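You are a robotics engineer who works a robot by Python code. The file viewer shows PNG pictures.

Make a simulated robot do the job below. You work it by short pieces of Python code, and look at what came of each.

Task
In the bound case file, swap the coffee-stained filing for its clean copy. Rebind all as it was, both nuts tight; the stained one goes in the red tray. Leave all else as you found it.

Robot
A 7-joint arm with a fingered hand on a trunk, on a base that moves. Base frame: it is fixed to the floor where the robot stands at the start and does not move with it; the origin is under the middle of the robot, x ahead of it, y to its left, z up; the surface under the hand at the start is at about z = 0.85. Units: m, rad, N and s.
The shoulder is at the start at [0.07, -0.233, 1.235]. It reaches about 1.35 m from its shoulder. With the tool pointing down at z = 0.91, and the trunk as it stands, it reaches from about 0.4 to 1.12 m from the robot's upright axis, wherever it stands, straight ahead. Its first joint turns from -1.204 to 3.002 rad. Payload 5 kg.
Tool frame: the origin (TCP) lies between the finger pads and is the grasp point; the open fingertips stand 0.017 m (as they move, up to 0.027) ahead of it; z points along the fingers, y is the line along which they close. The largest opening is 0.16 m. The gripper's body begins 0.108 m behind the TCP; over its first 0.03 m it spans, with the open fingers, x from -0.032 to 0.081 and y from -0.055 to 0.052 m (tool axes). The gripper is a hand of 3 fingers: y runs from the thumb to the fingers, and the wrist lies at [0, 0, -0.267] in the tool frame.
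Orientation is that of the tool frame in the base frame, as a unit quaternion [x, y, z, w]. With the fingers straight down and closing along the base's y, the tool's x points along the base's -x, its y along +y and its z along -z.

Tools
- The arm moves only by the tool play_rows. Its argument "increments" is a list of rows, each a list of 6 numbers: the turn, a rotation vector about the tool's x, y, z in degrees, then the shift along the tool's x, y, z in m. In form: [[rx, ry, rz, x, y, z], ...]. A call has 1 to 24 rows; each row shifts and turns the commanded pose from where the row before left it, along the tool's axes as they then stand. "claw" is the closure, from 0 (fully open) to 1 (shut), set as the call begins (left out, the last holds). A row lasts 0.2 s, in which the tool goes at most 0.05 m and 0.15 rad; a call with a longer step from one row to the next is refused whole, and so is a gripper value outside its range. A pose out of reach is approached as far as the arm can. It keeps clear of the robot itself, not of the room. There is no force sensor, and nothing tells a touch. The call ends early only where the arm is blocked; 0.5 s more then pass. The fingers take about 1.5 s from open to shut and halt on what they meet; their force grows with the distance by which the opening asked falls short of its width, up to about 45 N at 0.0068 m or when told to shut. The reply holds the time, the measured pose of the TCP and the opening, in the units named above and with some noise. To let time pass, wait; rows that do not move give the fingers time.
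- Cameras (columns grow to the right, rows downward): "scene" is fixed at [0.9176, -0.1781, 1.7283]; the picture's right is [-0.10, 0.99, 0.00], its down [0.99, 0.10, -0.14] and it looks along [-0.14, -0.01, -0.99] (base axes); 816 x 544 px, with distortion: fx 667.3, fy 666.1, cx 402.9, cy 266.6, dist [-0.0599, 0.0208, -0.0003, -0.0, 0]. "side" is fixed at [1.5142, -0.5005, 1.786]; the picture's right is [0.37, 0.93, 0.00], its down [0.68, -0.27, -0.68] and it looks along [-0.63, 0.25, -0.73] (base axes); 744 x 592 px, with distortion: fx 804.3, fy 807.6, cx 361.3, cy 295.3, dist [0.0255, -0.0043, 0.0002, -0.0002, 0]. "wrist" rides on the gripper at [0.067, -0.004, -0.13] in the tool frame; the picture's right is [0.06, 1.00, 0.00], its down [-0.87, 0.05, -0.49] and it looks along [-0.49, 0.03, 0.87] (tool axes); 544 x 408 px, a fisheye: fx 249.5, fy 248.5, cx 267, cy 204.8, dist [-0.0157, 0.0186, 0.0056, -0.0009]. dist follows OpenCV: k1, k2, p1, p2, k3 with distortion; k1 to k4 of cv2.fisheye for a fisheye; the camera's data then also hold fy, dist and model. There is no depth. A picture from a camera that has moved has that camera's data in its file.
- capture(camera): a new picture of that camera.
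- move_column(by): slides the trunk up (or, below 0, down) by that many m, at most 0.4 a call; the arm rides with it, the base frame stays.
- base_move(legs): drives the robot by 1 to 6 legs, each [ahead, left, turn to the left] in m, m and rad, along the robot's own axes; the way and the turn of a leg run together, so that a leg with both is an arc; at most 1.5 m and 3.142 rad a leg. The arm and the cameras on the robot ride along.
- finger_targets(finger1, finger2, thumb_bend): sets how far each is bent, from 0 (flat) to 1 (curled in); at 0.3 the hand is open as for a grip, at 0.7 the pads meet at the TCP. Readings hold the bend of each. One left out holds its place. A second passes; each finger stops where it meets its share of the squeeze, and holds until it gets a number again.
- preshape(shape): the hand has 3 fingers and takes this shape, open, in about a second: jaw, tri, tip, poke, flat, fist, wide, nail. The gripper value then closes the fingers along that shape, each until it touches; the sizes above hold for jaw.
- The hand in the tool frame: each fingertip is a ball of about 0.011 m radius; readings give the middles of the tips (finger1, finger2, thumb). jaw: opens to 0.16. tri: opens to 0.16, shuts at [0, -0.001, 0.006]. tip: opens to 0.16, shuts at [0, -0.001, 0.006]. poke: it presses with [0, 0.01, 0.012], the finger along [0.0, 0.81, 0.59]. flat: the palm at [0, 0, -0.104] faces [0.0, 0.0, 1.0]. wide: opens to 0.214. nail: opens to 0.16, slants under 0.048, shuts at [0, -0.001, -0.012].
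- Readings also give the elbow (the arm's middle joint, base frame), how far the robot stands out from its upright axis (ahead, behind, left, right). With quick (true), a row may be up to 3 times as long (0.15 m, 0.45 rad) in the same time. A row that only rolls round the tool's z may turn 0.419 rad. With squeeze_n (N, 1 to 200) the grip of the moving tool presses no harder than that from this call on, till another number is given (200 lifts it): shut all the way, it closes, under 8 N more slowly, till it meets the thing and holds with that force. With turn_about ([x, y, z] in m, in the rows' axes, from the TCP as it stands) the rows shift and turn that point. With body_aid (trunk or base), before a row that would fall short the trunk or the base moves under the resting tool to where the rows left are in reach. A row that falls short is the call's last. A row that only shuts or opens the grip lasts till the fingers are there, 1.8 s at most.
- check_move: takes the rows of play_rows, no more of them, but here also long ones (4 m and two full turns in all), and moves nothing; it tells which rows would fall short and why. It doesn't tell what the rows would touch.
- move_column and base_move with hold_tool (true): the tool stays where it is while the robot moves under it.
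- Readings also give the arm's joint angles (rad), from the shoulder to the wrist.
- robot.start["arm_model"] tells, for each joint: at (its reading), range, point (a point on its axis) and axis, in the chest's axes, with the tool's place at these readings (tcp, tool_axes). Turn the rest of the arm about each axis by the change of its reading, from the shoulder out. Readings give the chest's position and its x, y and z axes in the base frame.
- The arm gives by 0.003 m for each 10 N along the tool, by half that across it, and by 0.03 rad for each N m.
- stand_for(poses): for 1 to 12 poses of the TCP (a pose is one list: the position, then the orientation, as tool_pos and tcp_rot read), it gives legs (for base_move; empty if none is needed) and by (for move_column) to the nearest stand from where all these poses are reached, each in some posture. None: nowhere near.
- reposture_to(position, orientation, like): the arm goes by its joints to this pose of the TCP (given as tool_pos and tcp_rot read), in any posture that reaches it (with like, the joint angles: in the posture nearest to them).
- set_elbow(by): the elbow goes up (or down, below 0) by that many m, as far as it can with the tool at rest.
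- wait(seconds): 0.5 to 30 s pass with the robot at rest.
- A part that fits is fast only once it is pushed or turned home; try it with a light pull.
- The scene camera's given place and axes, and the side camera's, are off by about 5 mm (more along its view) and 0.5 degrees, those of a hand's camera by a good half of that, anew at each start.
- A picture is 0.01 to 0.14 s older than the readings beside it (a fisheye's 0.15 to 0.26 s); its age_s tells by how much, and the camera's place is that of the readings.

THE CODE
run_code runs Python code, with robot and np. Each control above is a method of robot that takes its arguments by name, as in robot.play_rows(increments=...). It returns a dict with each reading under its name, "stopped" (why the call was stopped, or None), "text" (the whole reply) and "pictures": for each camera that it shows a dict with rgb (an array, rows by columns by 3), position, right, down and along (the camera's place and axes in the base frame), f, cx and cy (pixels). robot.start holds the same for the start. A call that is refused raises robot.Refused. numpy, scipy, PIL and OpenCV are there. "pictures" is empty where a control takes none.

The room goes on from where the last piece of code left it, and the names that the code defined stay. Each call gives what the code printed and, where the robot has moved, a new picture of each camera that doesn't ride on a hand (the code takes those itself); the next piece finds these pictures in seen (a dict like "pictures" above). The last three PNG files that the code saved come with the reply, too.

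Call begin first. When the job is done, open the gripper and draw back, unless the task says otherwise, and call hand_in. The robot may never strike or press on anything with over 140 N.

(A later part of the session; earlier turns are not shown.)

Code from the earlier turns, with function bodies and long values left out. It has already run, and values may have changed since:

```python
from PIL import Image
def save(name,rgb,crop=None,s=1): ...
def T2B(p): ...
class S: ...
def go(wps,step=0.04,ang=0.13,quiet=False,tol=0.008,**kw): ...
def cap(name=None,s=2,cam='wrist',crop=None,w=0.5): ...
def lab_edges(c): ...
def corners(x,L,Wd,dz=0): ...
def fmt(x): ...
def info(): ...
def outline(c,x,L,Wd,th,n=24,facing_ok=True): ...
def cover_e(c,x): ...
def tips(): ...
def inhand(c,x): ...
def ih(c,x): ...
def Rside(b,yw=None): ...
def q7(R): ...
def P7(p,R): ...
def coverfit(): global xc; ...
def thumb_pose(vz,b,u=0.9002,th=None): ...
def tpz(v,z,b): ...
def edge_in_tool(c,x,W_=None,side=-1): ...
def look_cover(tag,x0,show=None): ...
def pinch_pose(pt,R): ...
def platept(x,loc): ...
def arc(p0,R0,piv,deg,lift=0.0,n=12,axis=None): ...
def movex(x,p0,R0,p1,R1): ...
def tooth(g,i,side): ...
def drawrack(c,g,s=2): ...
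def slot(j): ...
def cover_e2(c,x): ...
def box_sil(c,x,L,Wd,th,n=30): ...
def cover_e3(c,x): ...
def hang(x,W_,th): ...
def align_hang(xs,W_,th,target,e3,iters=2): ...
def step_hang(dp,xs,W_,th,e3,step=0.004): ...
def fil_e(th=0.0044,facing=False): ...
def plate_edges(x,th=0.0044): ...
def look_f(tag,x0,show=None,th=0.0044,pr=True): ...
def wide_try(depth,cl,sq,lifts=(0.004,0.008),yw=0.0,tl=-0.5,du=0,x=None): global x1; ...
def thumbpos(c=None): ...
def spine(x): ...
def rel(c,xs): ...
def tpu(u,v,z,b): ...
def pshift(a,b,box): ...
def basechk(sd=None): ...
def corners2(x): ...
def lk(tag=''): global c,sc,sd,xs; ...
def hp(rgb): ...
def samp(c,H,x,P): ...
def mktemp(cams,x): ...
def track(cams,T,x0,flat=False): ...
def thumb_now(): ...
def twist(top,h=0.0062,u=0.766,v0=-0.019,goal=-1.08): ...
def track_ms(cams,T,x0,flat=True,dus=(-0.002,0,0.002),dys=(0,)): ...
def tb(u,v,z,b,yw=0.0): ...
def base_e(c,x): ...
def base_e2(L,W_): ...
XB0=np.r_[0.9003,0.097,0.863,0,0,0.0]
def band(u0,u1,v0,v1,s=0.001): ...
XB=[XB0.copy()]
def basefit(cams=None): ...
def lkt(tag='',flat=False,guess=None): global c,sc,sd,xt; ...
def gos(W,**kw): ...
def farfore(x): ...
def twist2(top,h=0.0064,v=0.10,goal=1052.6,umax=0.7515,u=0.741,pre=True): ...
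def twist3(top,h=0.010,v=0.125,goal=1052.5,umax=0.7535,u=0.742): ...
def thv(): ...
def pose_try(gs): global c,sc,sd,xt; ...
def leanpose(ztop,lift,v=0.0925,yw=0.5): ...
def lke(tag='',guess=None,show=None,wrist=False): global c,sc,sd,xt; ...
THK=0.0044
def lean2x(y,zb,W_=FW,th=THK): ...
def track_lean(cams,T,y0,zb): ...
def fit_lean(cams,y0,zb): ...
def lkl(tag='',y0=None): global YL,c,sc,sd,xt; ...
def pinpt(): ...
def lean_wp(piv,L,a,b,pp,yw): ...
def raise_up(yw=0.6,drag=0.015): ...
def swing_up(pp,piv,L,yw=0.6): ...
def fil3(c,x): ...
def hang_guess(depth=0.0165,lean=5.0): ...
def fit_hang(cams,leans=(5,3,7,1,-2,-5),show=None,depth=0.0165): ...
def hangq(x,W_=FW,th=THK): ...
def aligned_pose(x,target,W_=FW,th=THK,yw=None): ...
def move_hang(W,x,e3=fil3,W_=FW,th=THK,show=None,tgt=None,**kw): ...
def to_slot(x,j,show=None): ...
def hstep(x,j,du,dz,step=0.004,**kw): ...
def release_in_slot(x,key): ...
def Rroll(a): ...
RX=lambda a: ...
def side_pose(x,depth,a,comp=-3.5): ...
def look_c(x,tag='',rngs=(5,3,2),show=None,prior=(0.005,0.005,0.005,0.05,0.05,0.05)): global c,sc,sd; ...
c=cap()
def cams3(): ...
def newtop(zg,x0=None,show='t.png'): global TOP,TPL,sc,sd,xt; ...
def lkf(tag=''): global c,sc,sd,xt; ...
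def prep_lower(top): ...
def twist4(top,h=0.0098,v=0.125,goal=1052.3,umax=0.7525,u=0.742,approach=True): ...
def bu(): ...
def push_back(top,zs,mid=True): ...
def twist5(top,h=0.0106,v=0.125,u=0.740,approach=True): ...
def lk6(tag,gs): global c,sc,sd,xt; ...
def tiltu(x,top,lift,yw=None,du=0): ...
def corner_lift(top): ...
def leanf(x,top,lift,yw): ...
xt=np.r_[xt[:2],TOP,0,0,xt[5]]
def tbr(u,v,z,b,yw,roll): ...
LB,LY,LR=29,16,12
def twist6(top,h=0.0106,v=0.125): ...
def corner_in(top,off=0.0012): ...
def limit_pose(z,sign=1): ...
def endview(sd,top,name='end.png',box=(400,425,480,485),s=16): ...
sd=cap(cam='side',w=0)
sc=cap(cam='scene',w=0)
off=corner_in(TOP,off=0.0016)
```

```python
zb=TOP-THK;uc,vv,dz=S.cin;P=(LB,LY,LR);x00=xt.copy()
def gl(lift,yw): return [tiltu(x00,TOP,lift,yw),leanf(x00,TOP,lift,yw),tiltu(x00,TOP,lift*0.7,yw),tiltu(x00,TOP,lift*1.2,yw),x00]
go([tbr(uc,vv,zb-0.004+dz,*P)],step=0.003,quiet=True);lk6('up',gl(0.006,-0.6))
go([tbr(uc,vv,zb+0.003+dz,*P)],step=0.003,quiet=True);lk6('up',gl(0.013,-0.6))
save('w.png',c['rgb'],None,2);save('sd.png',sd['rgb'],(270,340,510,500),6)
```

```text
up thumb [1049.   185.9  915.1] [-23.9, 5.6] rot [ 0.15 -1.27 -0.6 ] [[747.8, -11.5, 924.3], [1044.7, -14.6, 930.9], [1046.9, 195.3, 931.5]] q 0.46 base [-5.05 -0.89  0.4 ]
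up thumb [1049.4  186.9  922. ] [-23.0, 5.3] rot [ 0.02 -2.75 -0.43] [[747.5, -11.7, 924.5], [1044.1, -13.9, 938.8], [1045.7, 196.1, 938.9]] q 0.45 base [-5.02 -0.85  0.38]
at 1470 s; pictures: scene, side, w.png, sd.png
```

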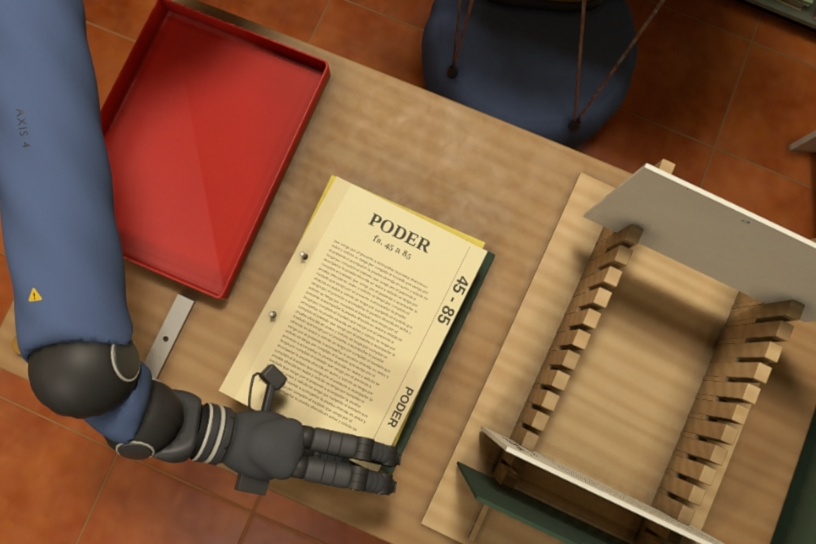

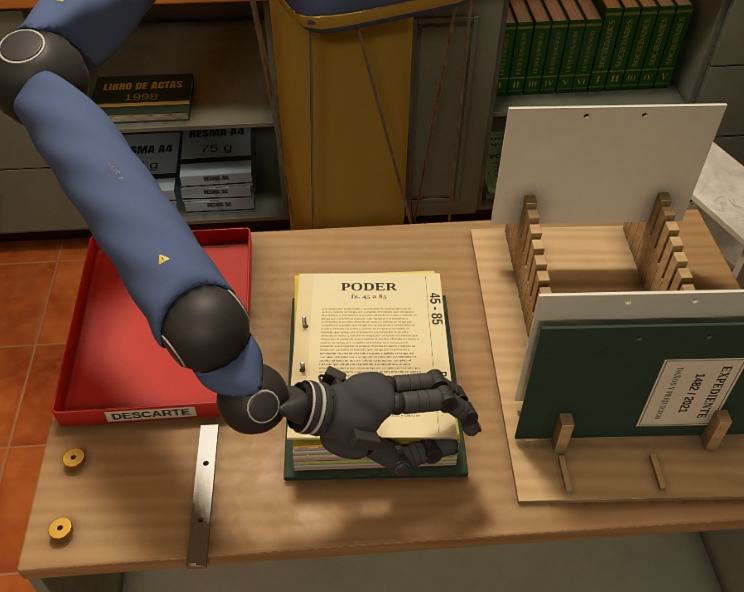

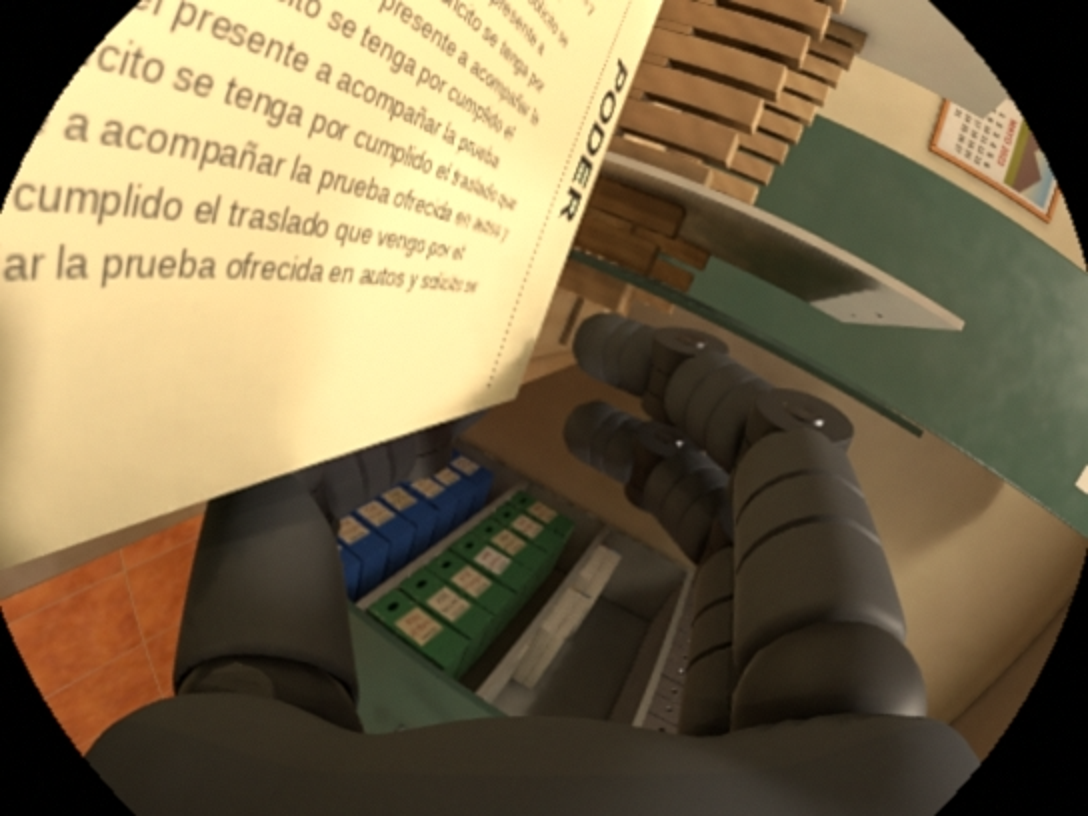

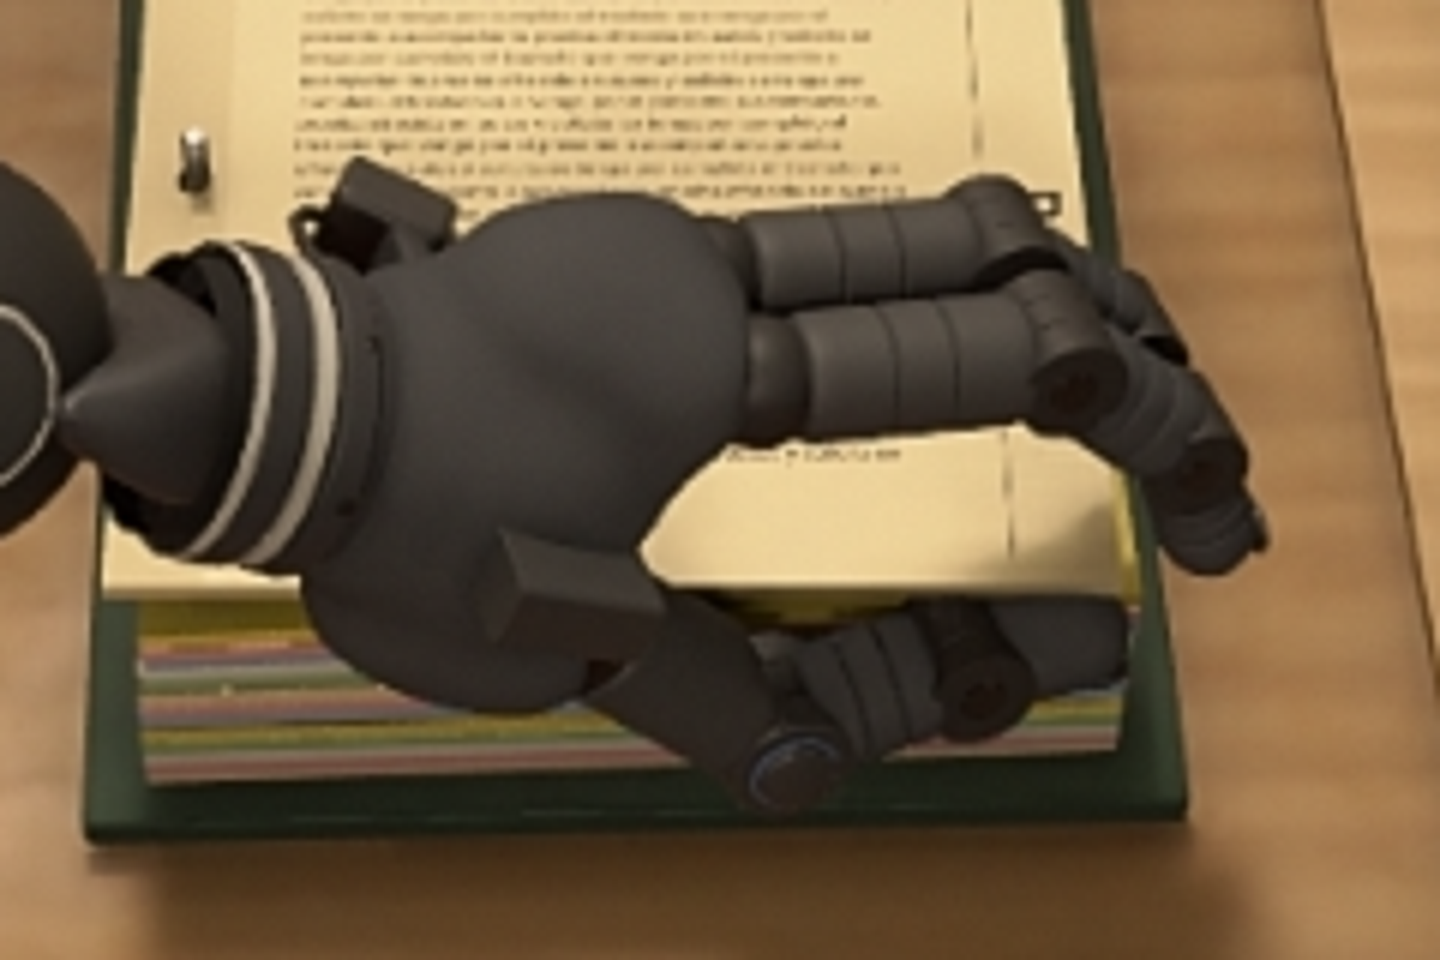

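```python
go([tbr(uc-0.0012,vv,zb+0.0060+dz,*P),tbr(uc-0.0030,vv,zb+0.0090+dz,*P),tbr(uc-0.0052,vv,zb+0.0118+dz,*P)],step=0.002,quiet=True);lk6('in',gl(0.023,0.3))
save('w.png',c['rgb'],None,2);save('sd.png',sd['rgb'],(270,340,510,500),6)
```

```text
in thumb [1044.8  186.8  930.1] [-23.0, 5.3] rot [ 1.19 -3.53  0.37] [[747.0, -14.6, 924.7], [1043.4, -12.8, 943.0], [1041.9, 197.1, 947.3]] q 0.46 base [-5.05 -0.92  0.39]
at 1472 s; pictures: scene, side, w.png, sd.png
```

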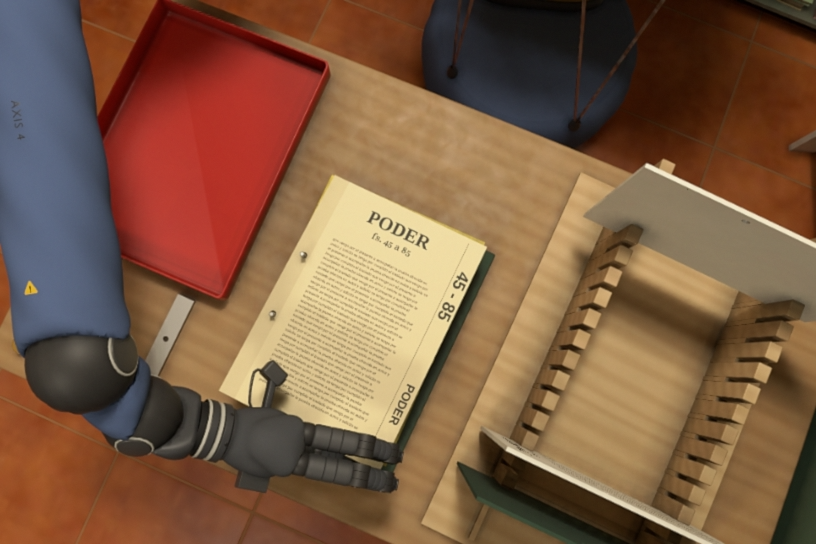

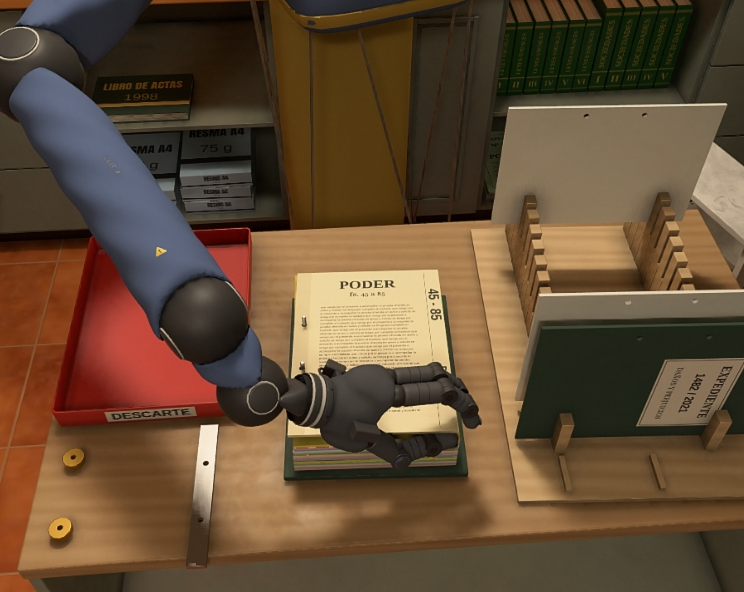

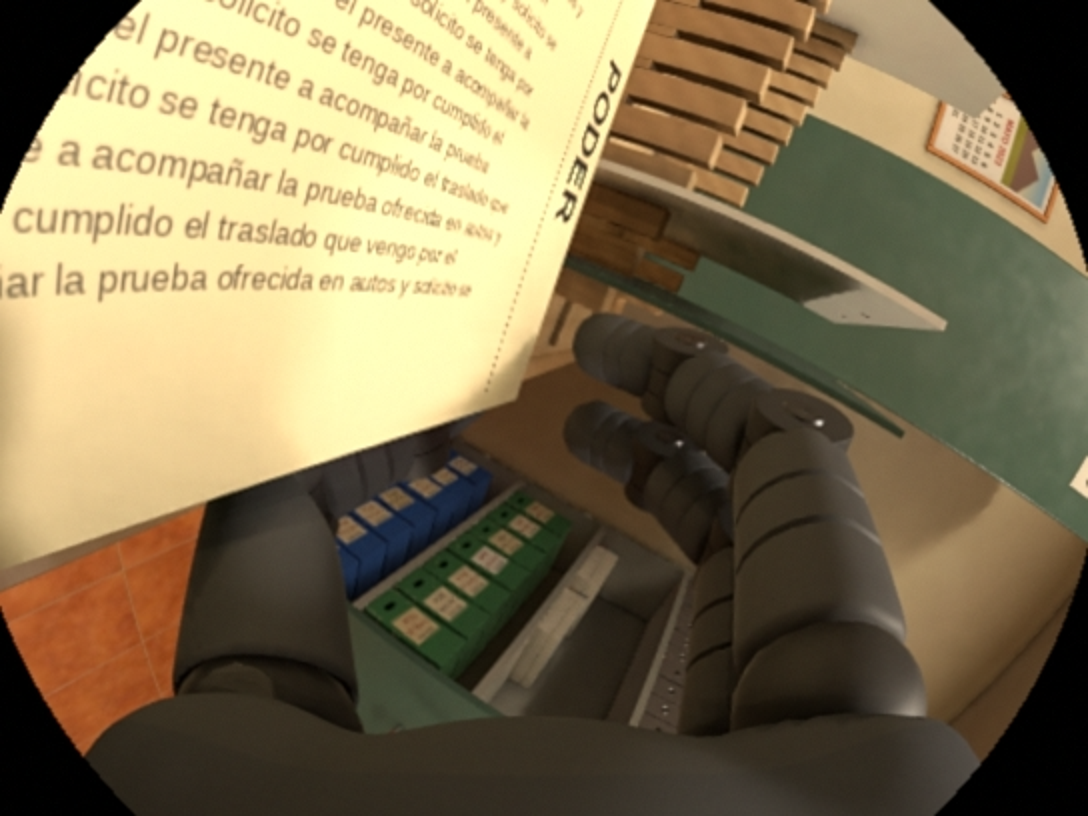

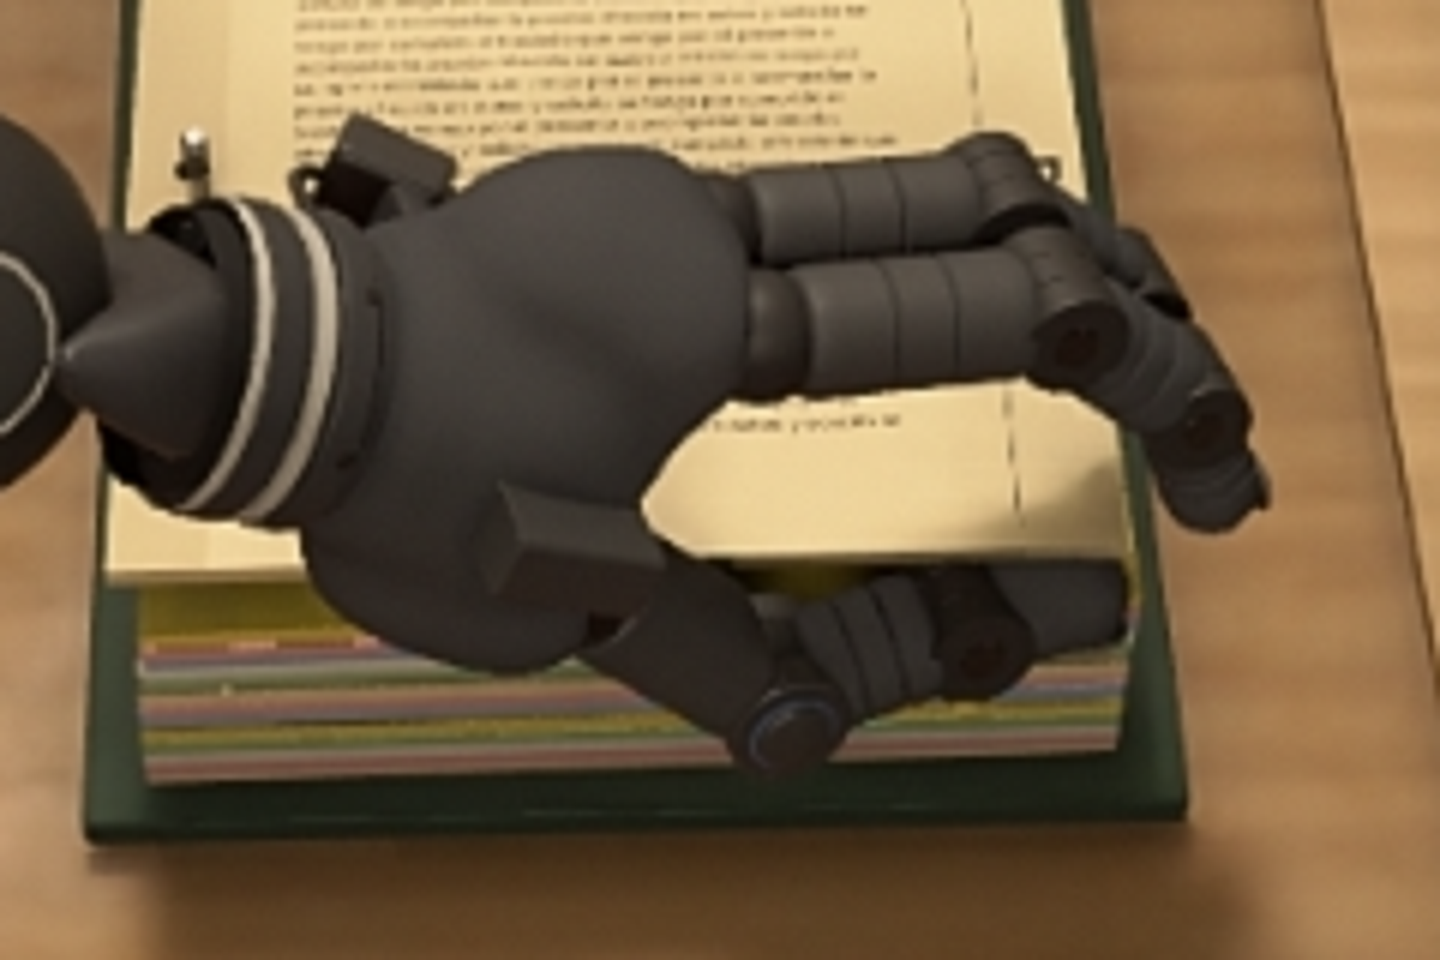

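```python
b=bu()
go([tbr(uc-0.0085,vv,zb+0.0150+dz,*P),tbr(uc-0.0125,vv,zb+0.0170+dz,*P)],step=0.002,quiet=True);lk6('in',[xt]+gl(0.027,1.5))
go([tbr(1.0385+b,vv-0.003,zb+0.0165+dz,27,22,8)],step=0.002,ang=0.04,quiet=True);lk6('in',[xt]+gl(0.027,2.0))
save('w.png',c['rgb'],None,2);save('sd.png',sd['rgb'],(270,340,510,500),6)
```

```text
in thumb [1037.   186.3  935.9] [-23.0, 5.3] rot [ 3.05 -3.75  1.82] [[747.4, -17.7, 924.7], [1043.7, -8.8, 944.4], [1036.6, 200.8, 955.3]] q 0.44 base [-5.05 -0.9   0.38]
in thumb [1035.1  183.2  935.3] [-23.0, 5.4] rot [ 0.03 -5.56  1.28] [[747.8, -16.5, 924.8], [1043.3, -9.9, 953.5], [1038.7, 200.0, 953.4]] q 0.43 base [-5.07 -0.92  0.41]
at 1476 s; pictures: scene, side, w.png, sd.png
```

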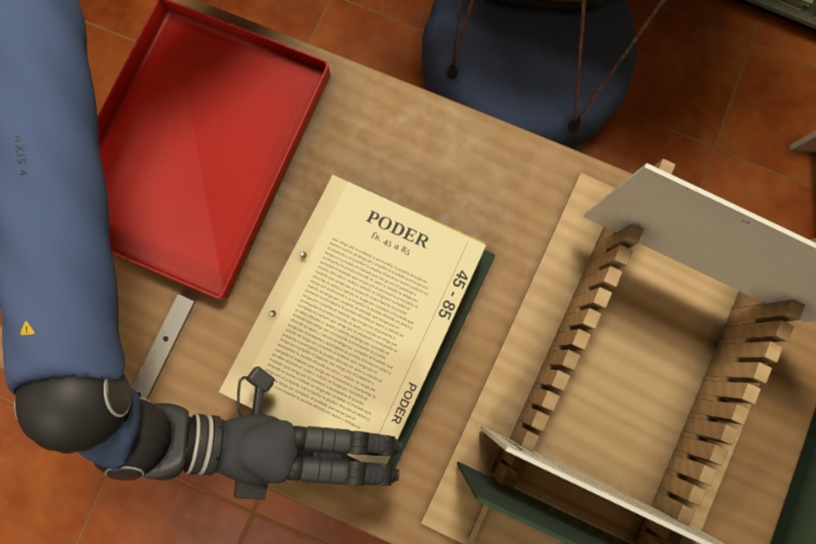

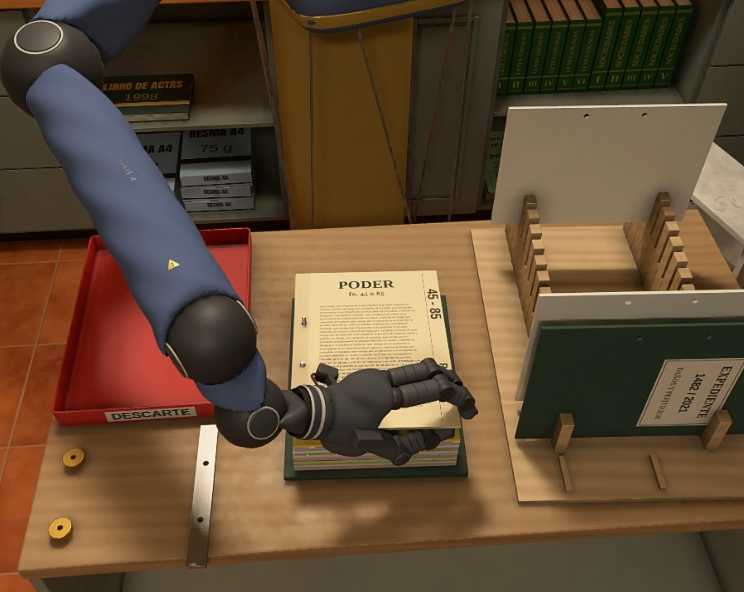

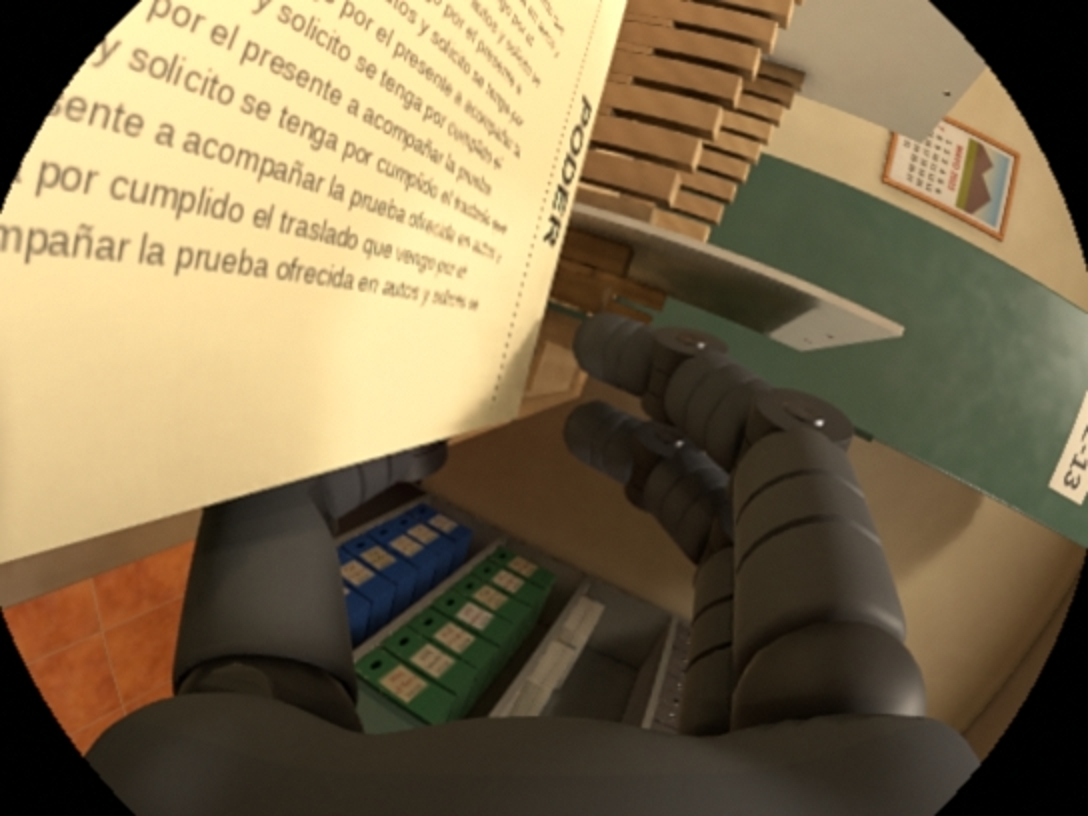

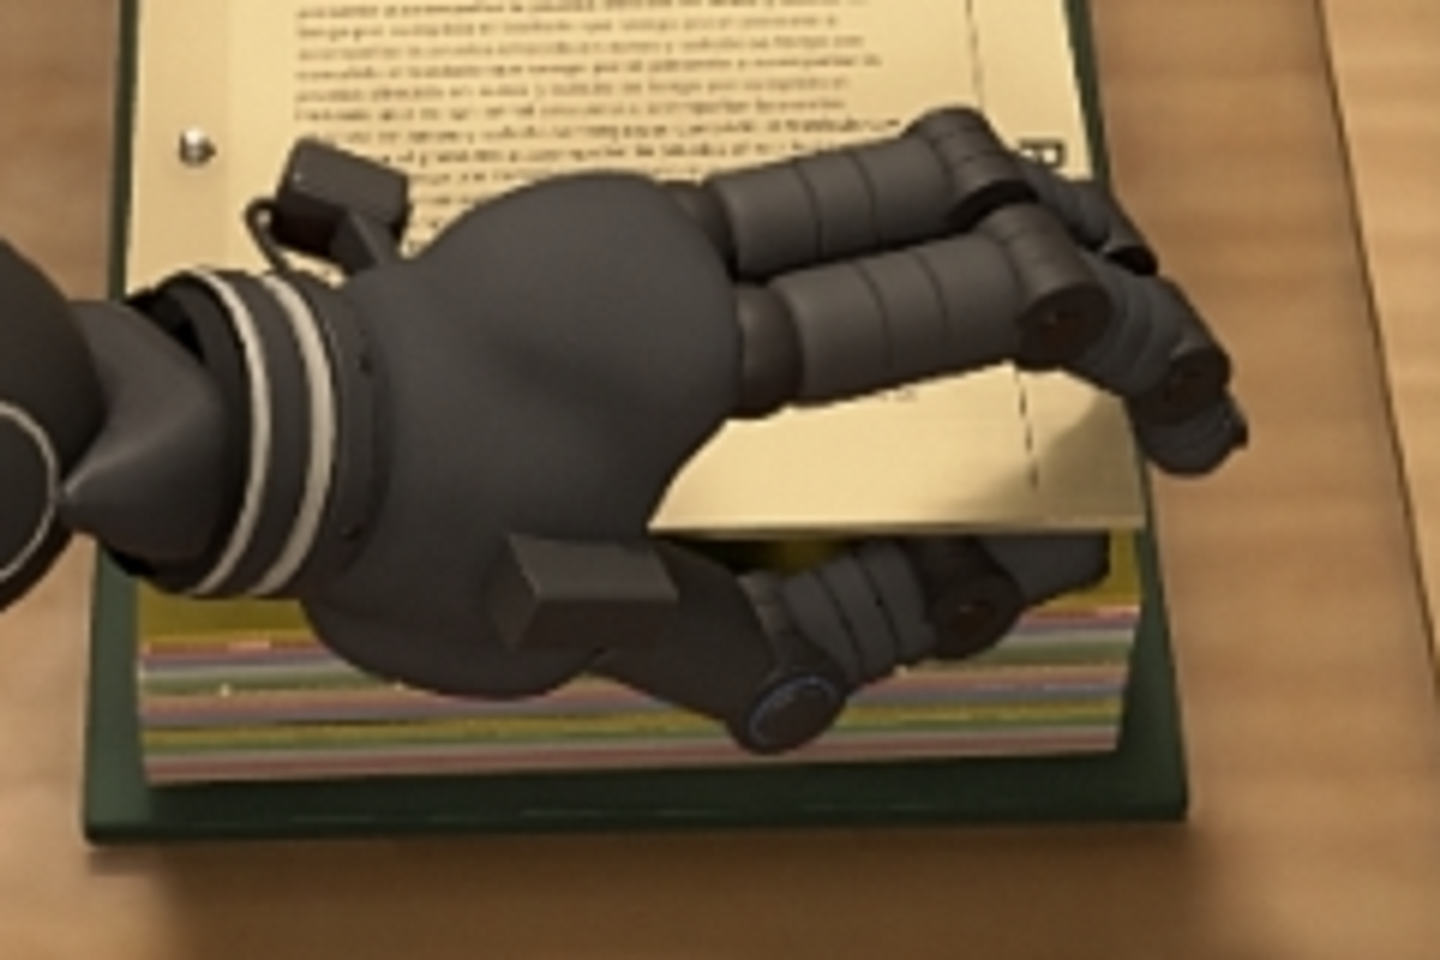

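```python
dv=(XB[0]-XB0)[1]
go([tb(1.039+b,vv-0.008,zb+0.014,23,34)],step=0.003,ang=0.05,quiet=True);lk6('turned',[xt]+gl(0.027,1.5))
go([tb(1.040+b,0.09+dv,zb+0.0130,23,34)],step=0.008,quiet=True);lk6('mid',[xt]+gl(0.027,1.0))
go([tb(1.040+b,0.02+dv,zb+0.0127,23,34)],step=0.008,quiet=True);lk6('near spine',[xt]+gl(0.027,1.0))
save('w.png',c['rgb'],None,2);save('sd.png',sd['rgb'],(200,300,510,500),4)
```

```text
turned thumb [1034.9  179.4  935.2] [-23.0, 5.4] rot [ 0.02 -5.41  0.7 ] [[747.4, -15.1, 924.7], [1043.1, -11.5, 952.8], [1040.5, 198.5, 952.7]] q 0.39 base [-5.07 -0.9   0.38]
mid thumb [1034.3   91.4  935. ] [-23.0, 5.4] rot [ 0.05 -5.3   0.41] [[747.3, -15.0, 924.6], [1043.0, -12.9, 952.1], [1041.5, 197.1, 952.2]] q 0.41 base [-5.1  -0.79  0.41]
near spine thumb [1035.6   21.4  933.8] [-23.0, 5.8] rot [-0.38 -4.76  0.31] [[747.1, -14.7, 926.1], [1043.1, -13.0, 950.8], [1042.0, 197.0, 949.3]] q 0.36 base [-5.07 -0.77  0.42]
at 1485 s; pictures: scene, side, w.png, sd.png
```

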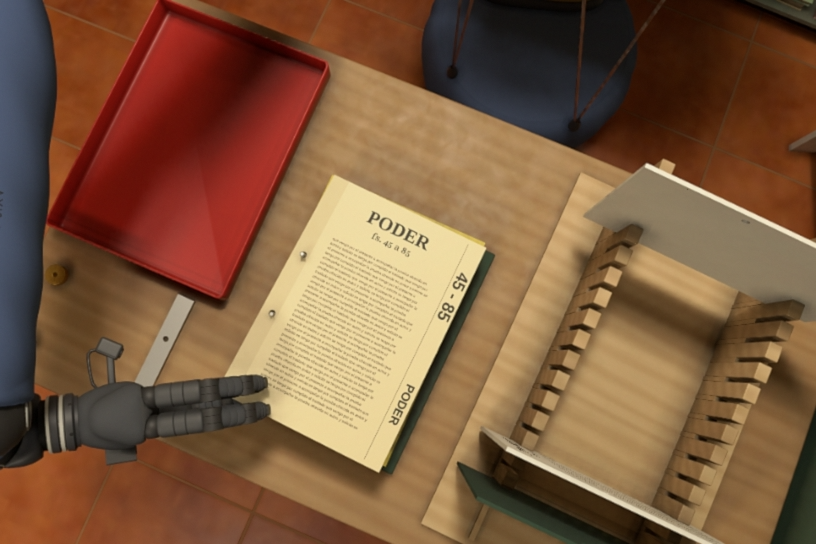

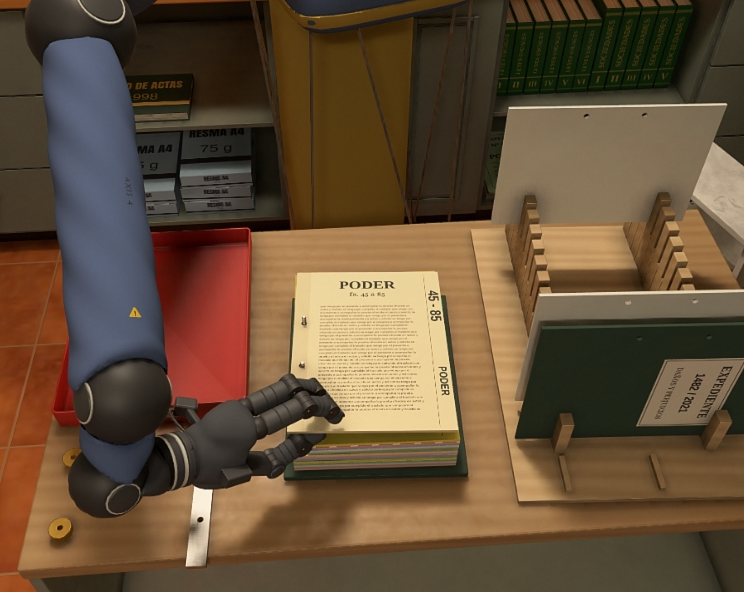

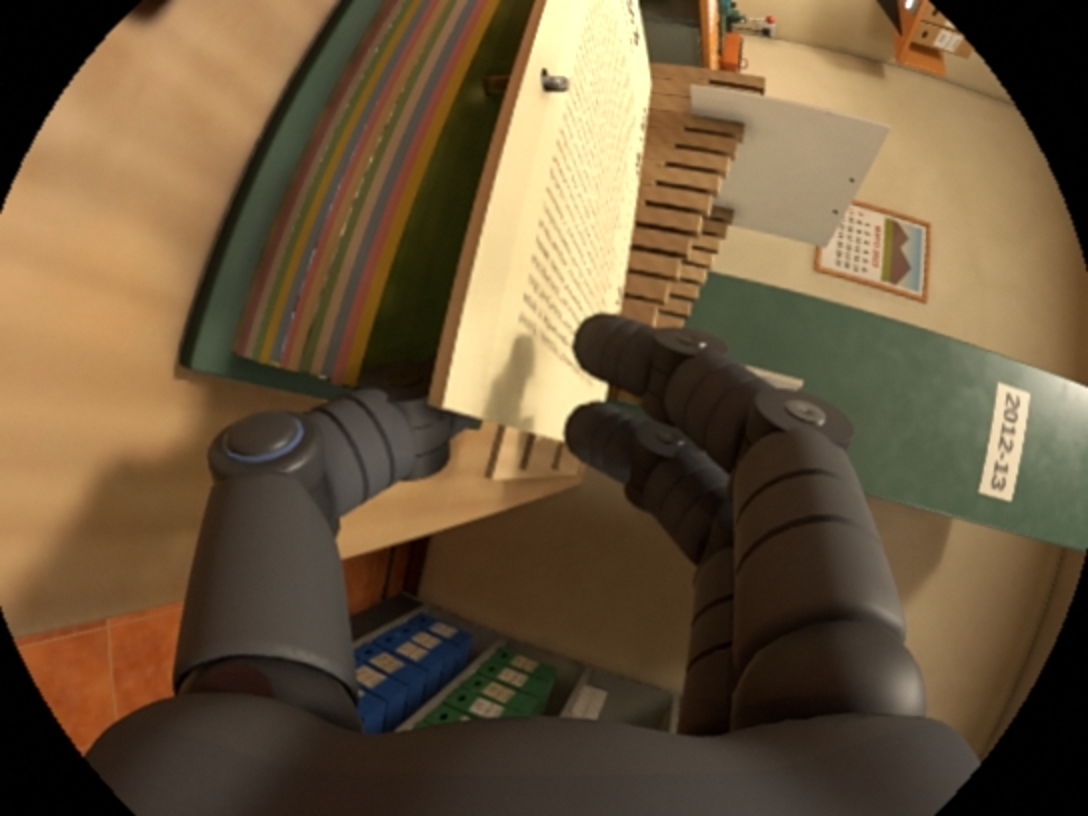

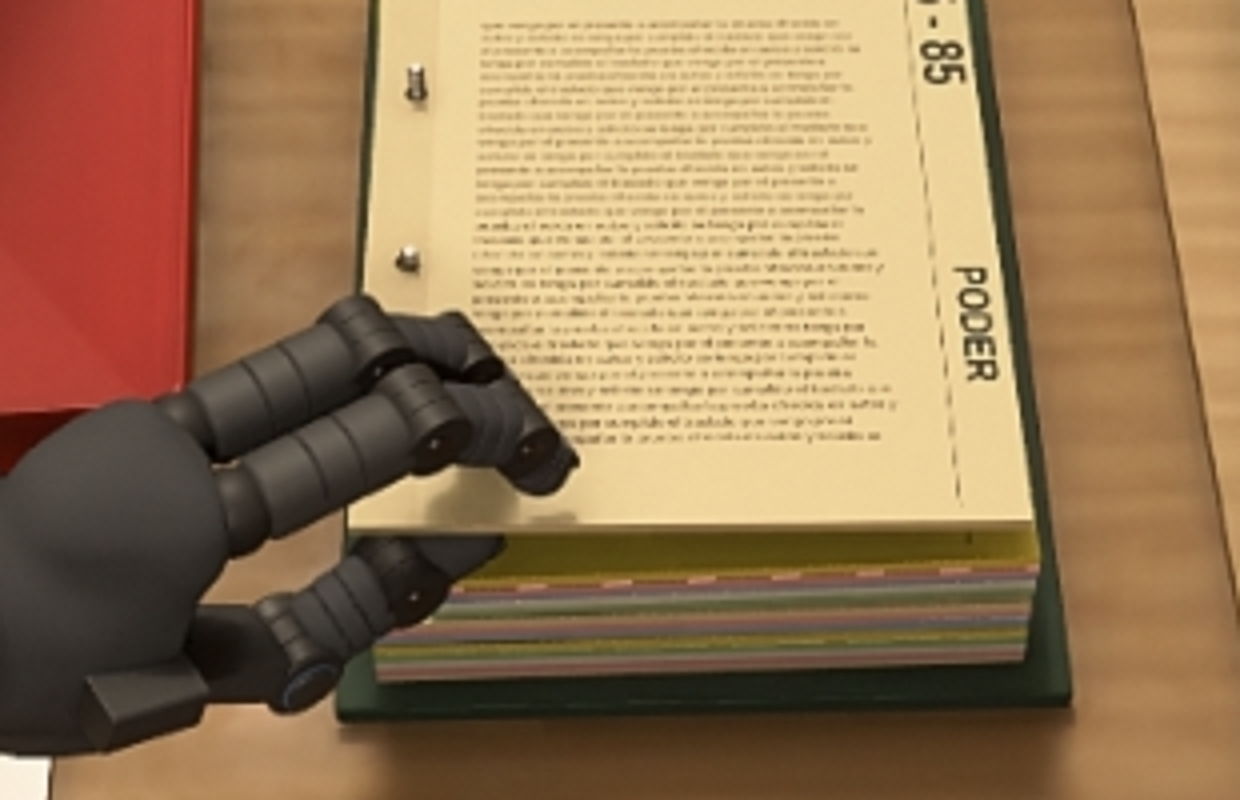

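```python
zs=zb+0.0125;ZB=zb
go([tb(1.038+b,-0.001+dv,zs,23,25),tb(1.025+b,-0.003+dv,zs,23,0)],step=0.005,ang=0.06,quiet=True);lk6('corner',[xt]+gl(0.024,0.5))
go([tb(0.975+b,-0.008+dv,zs,23,0)],step=0.006,quiet=True);lkl('spine',y0=np.r_[0.896,0.0014,np.radians(0.5),np.radians(6.3)])
save('w.png',c['rgb'],None,2);save('sd.png',sd['rgb'],(200,250,510,500),4)
```

```text
corner thumb [1019.5   -1.9  933.3] [-23.0, 5.2] rot [-7.07 -1.07 -0.01] [[746.2, -12.2, 949.0], [1043.2, -11.9, 954.6], [1043.5, 196.5, 928.7]] q 0.5 base [-5.07 -0.91  0.46]
spine thumb [969.1  -6.  933.2] [-23.0, 5.1] yaw,tilt [0.22 6.97] holes [[855.3, 1.1, 944.1], [935.3, 1.4, 944.1]] spine [895.3 -12.1 950.1] q 0.4 base [-5.07 -0.93  0.45]
at 1493 s; pictures: scene, side, w.png, sd.png
```

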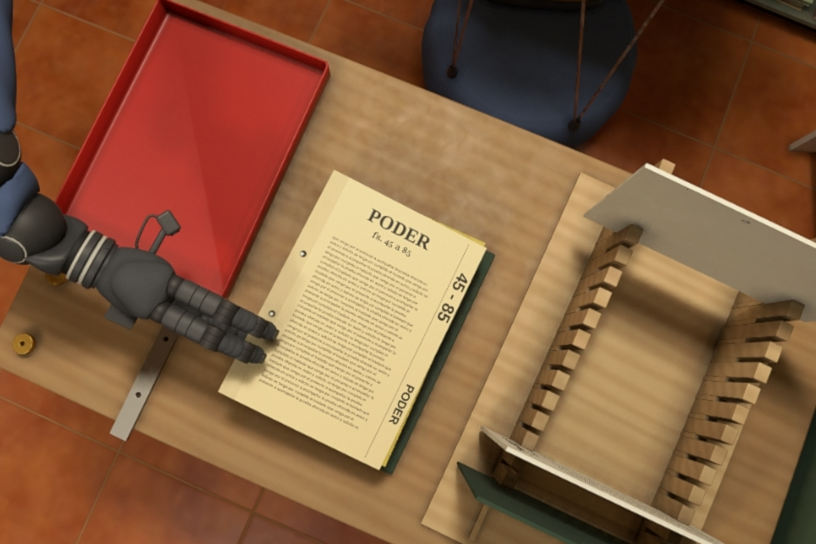

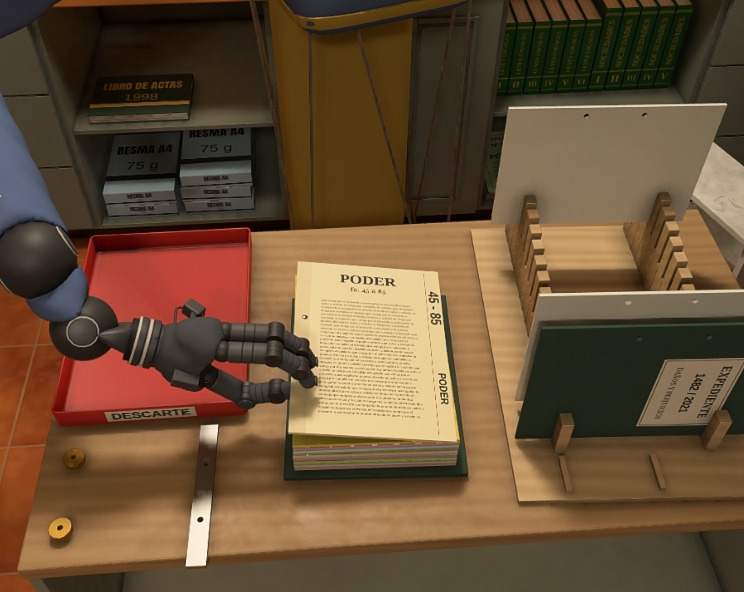

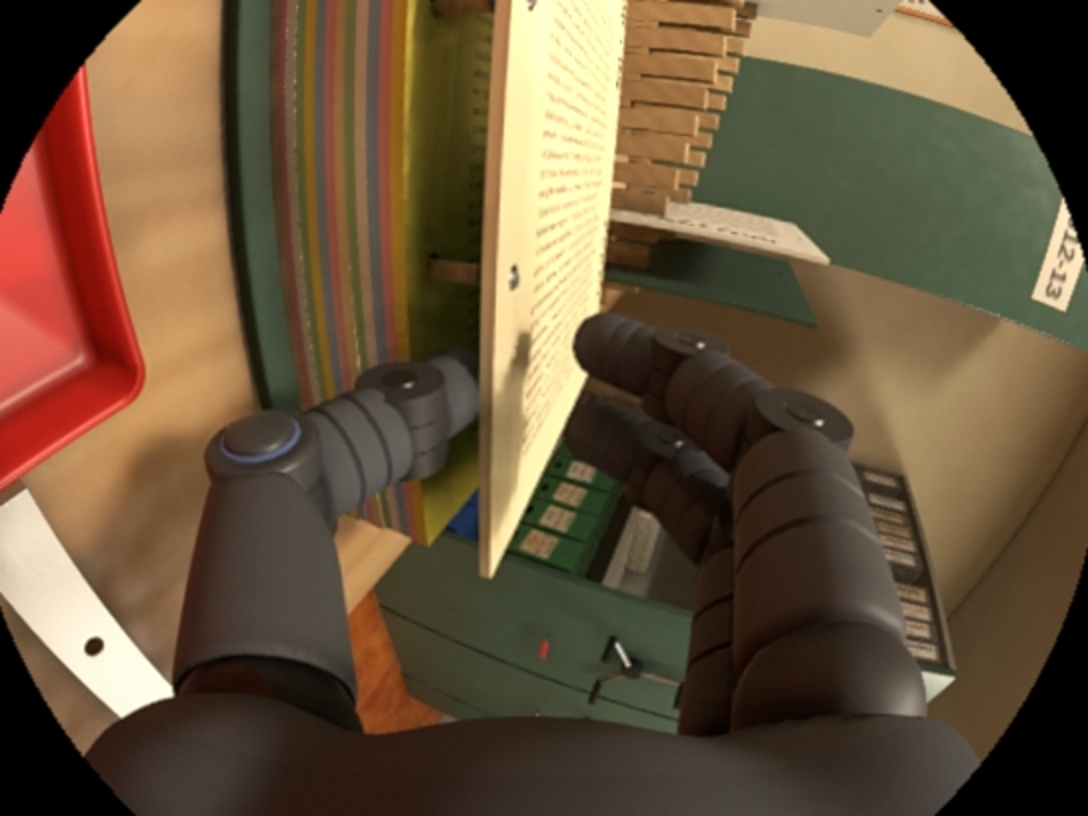

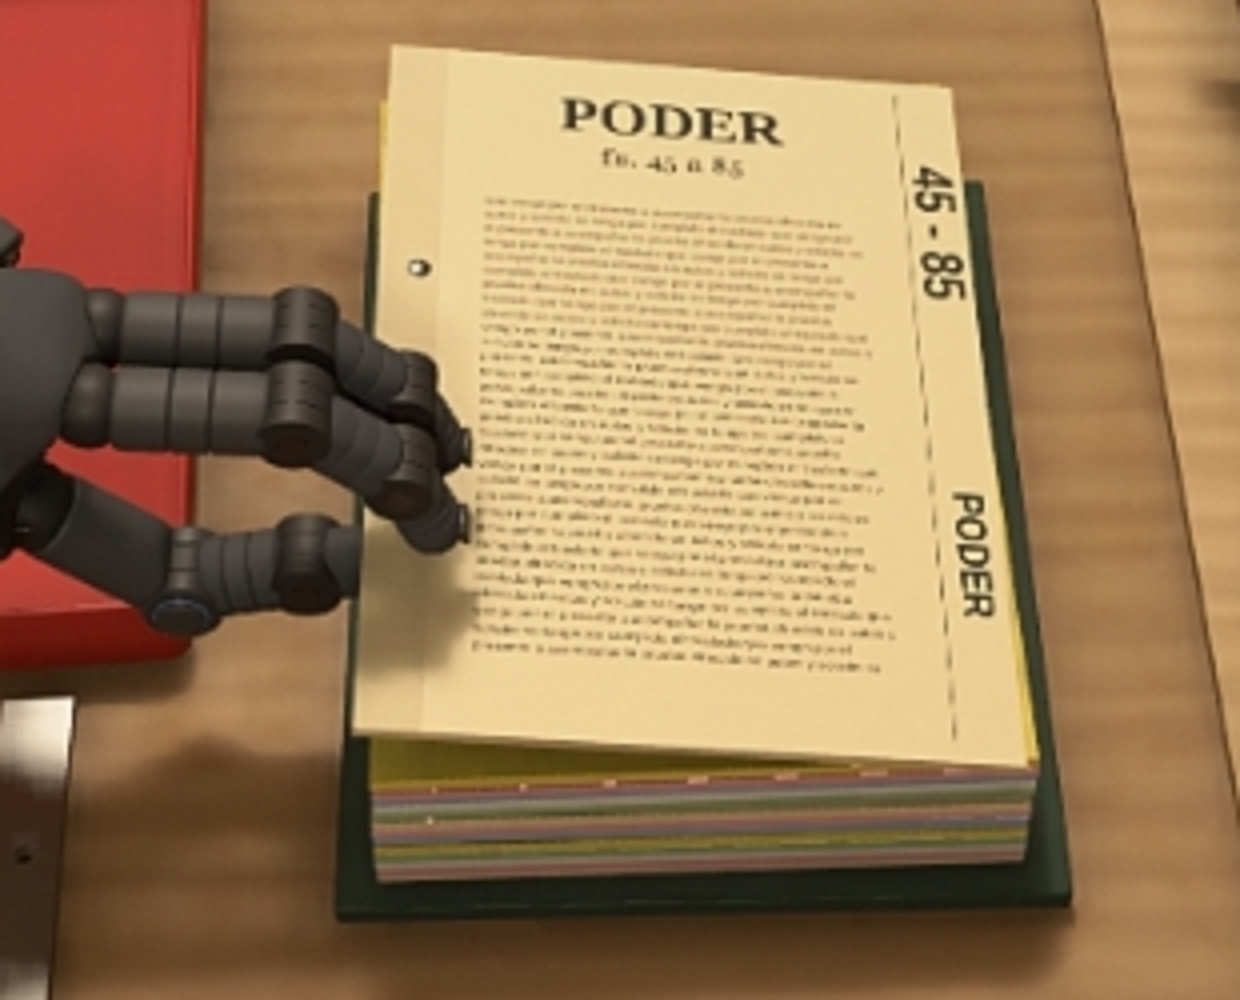

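```python
def tgo(u,v,z,be,yw,tol=0.0007,n=2,step=0.004):
    "thumb ball to (u,v,z) by readings"
    go([tb(u,v,z,be,yw)],step=step,ang=0.06,quiet=True)
    for i in range(n):
        e=(thumb_now()+thumb_now())/2-[u,v,z]
        if np.abs(e).max()<tol: break
        S.p=S.p+T2B(0.8*e)-T2B(np.zeros(3));go([tb(u,v,z,be,yw)],step=step,quiet=True)
tgo(0.962+b,-0.0130+dv,zs,23,0);lkl('before post');print(thv())
```

```text
before post thumb [956.8 -13.1 931.8] [-23.0, 5.1] yaw,tilt [-0.31  6.42] holes [[854.9, 0.9, 942.2], [934.9, 0.5, 942.2]] spine [894.8 -12.7 948.1] q 0.38 base [-5.06 -0.93  0.45]
[957.  -12.5 932.6]
at 1498 s; pictures: scene, side
```

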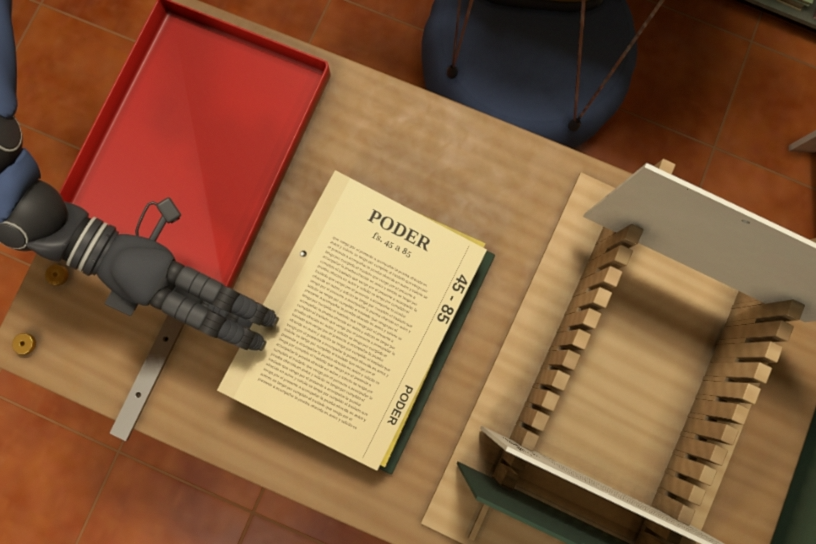

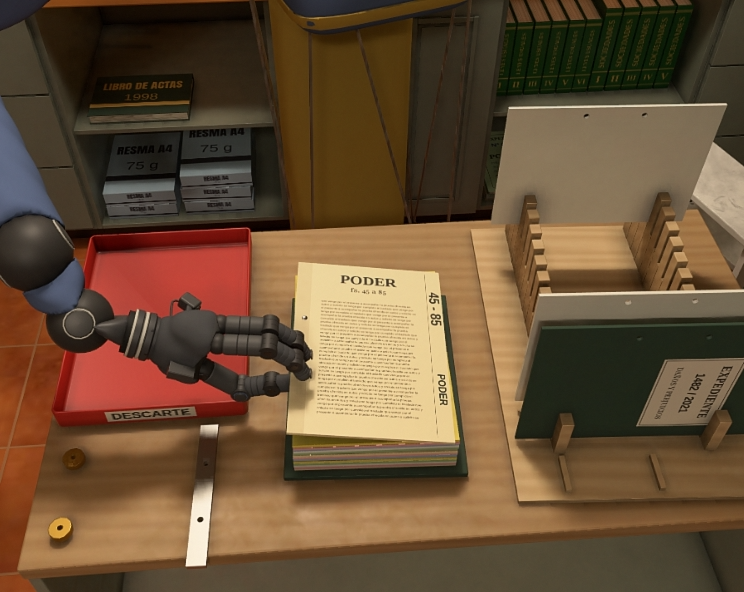

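```python
go([tb(0.955+b,-0.0146+dv,zs,23,0)],step=0.003,quiet=True);lkl('at post')
go([tb(0.94+b,-0.0146+dv,zs,23,0),tb(0.922+b,-0.0142+dv,zs,25,0)],step=0.004,quiet=True);lkl('past post')
go([tb(0.9005+b,-0.011+dv,zs,29,0.6)],step=0.004,quiet=True);lkl('between')
save('w.png',c['rgb'],None,2)
```

```text
at post thumb [949.2 -14.9 933.3] [-23.0, 5.1] yaw,tilt [-0.34  6.79] holes [[854.9, 1.1, 943.5], [934.9, 0.7, 943.5]] spine [894.8 -12.5 949.5] q 0.39 base [-5.05 -0.93  0.45]
past post thumb [916.3 -16.6 932.6] [-23.0, 5.1] yaw,tilt [-0.16  6.66] holes [[854.9, 1.2, 943.0], [934.9, 0.9, 943.0]] spine [894.8 -12.3 949. ] q 0.38 base [-5.06 -0.92  0.45]
between thumb [894.3 -12.2 933.3] [-23.0, 5.1] yaw,tilt [-0.1   6.96] holes [[854.8, 1.1, 944.1], [934.8, 1.0, 944.1]] spine [894.8 -12.3 950.1] q 0.38 base [-5.06 -0.92  0.46]
at 1504 s; pictures: scene, side, w.png
```

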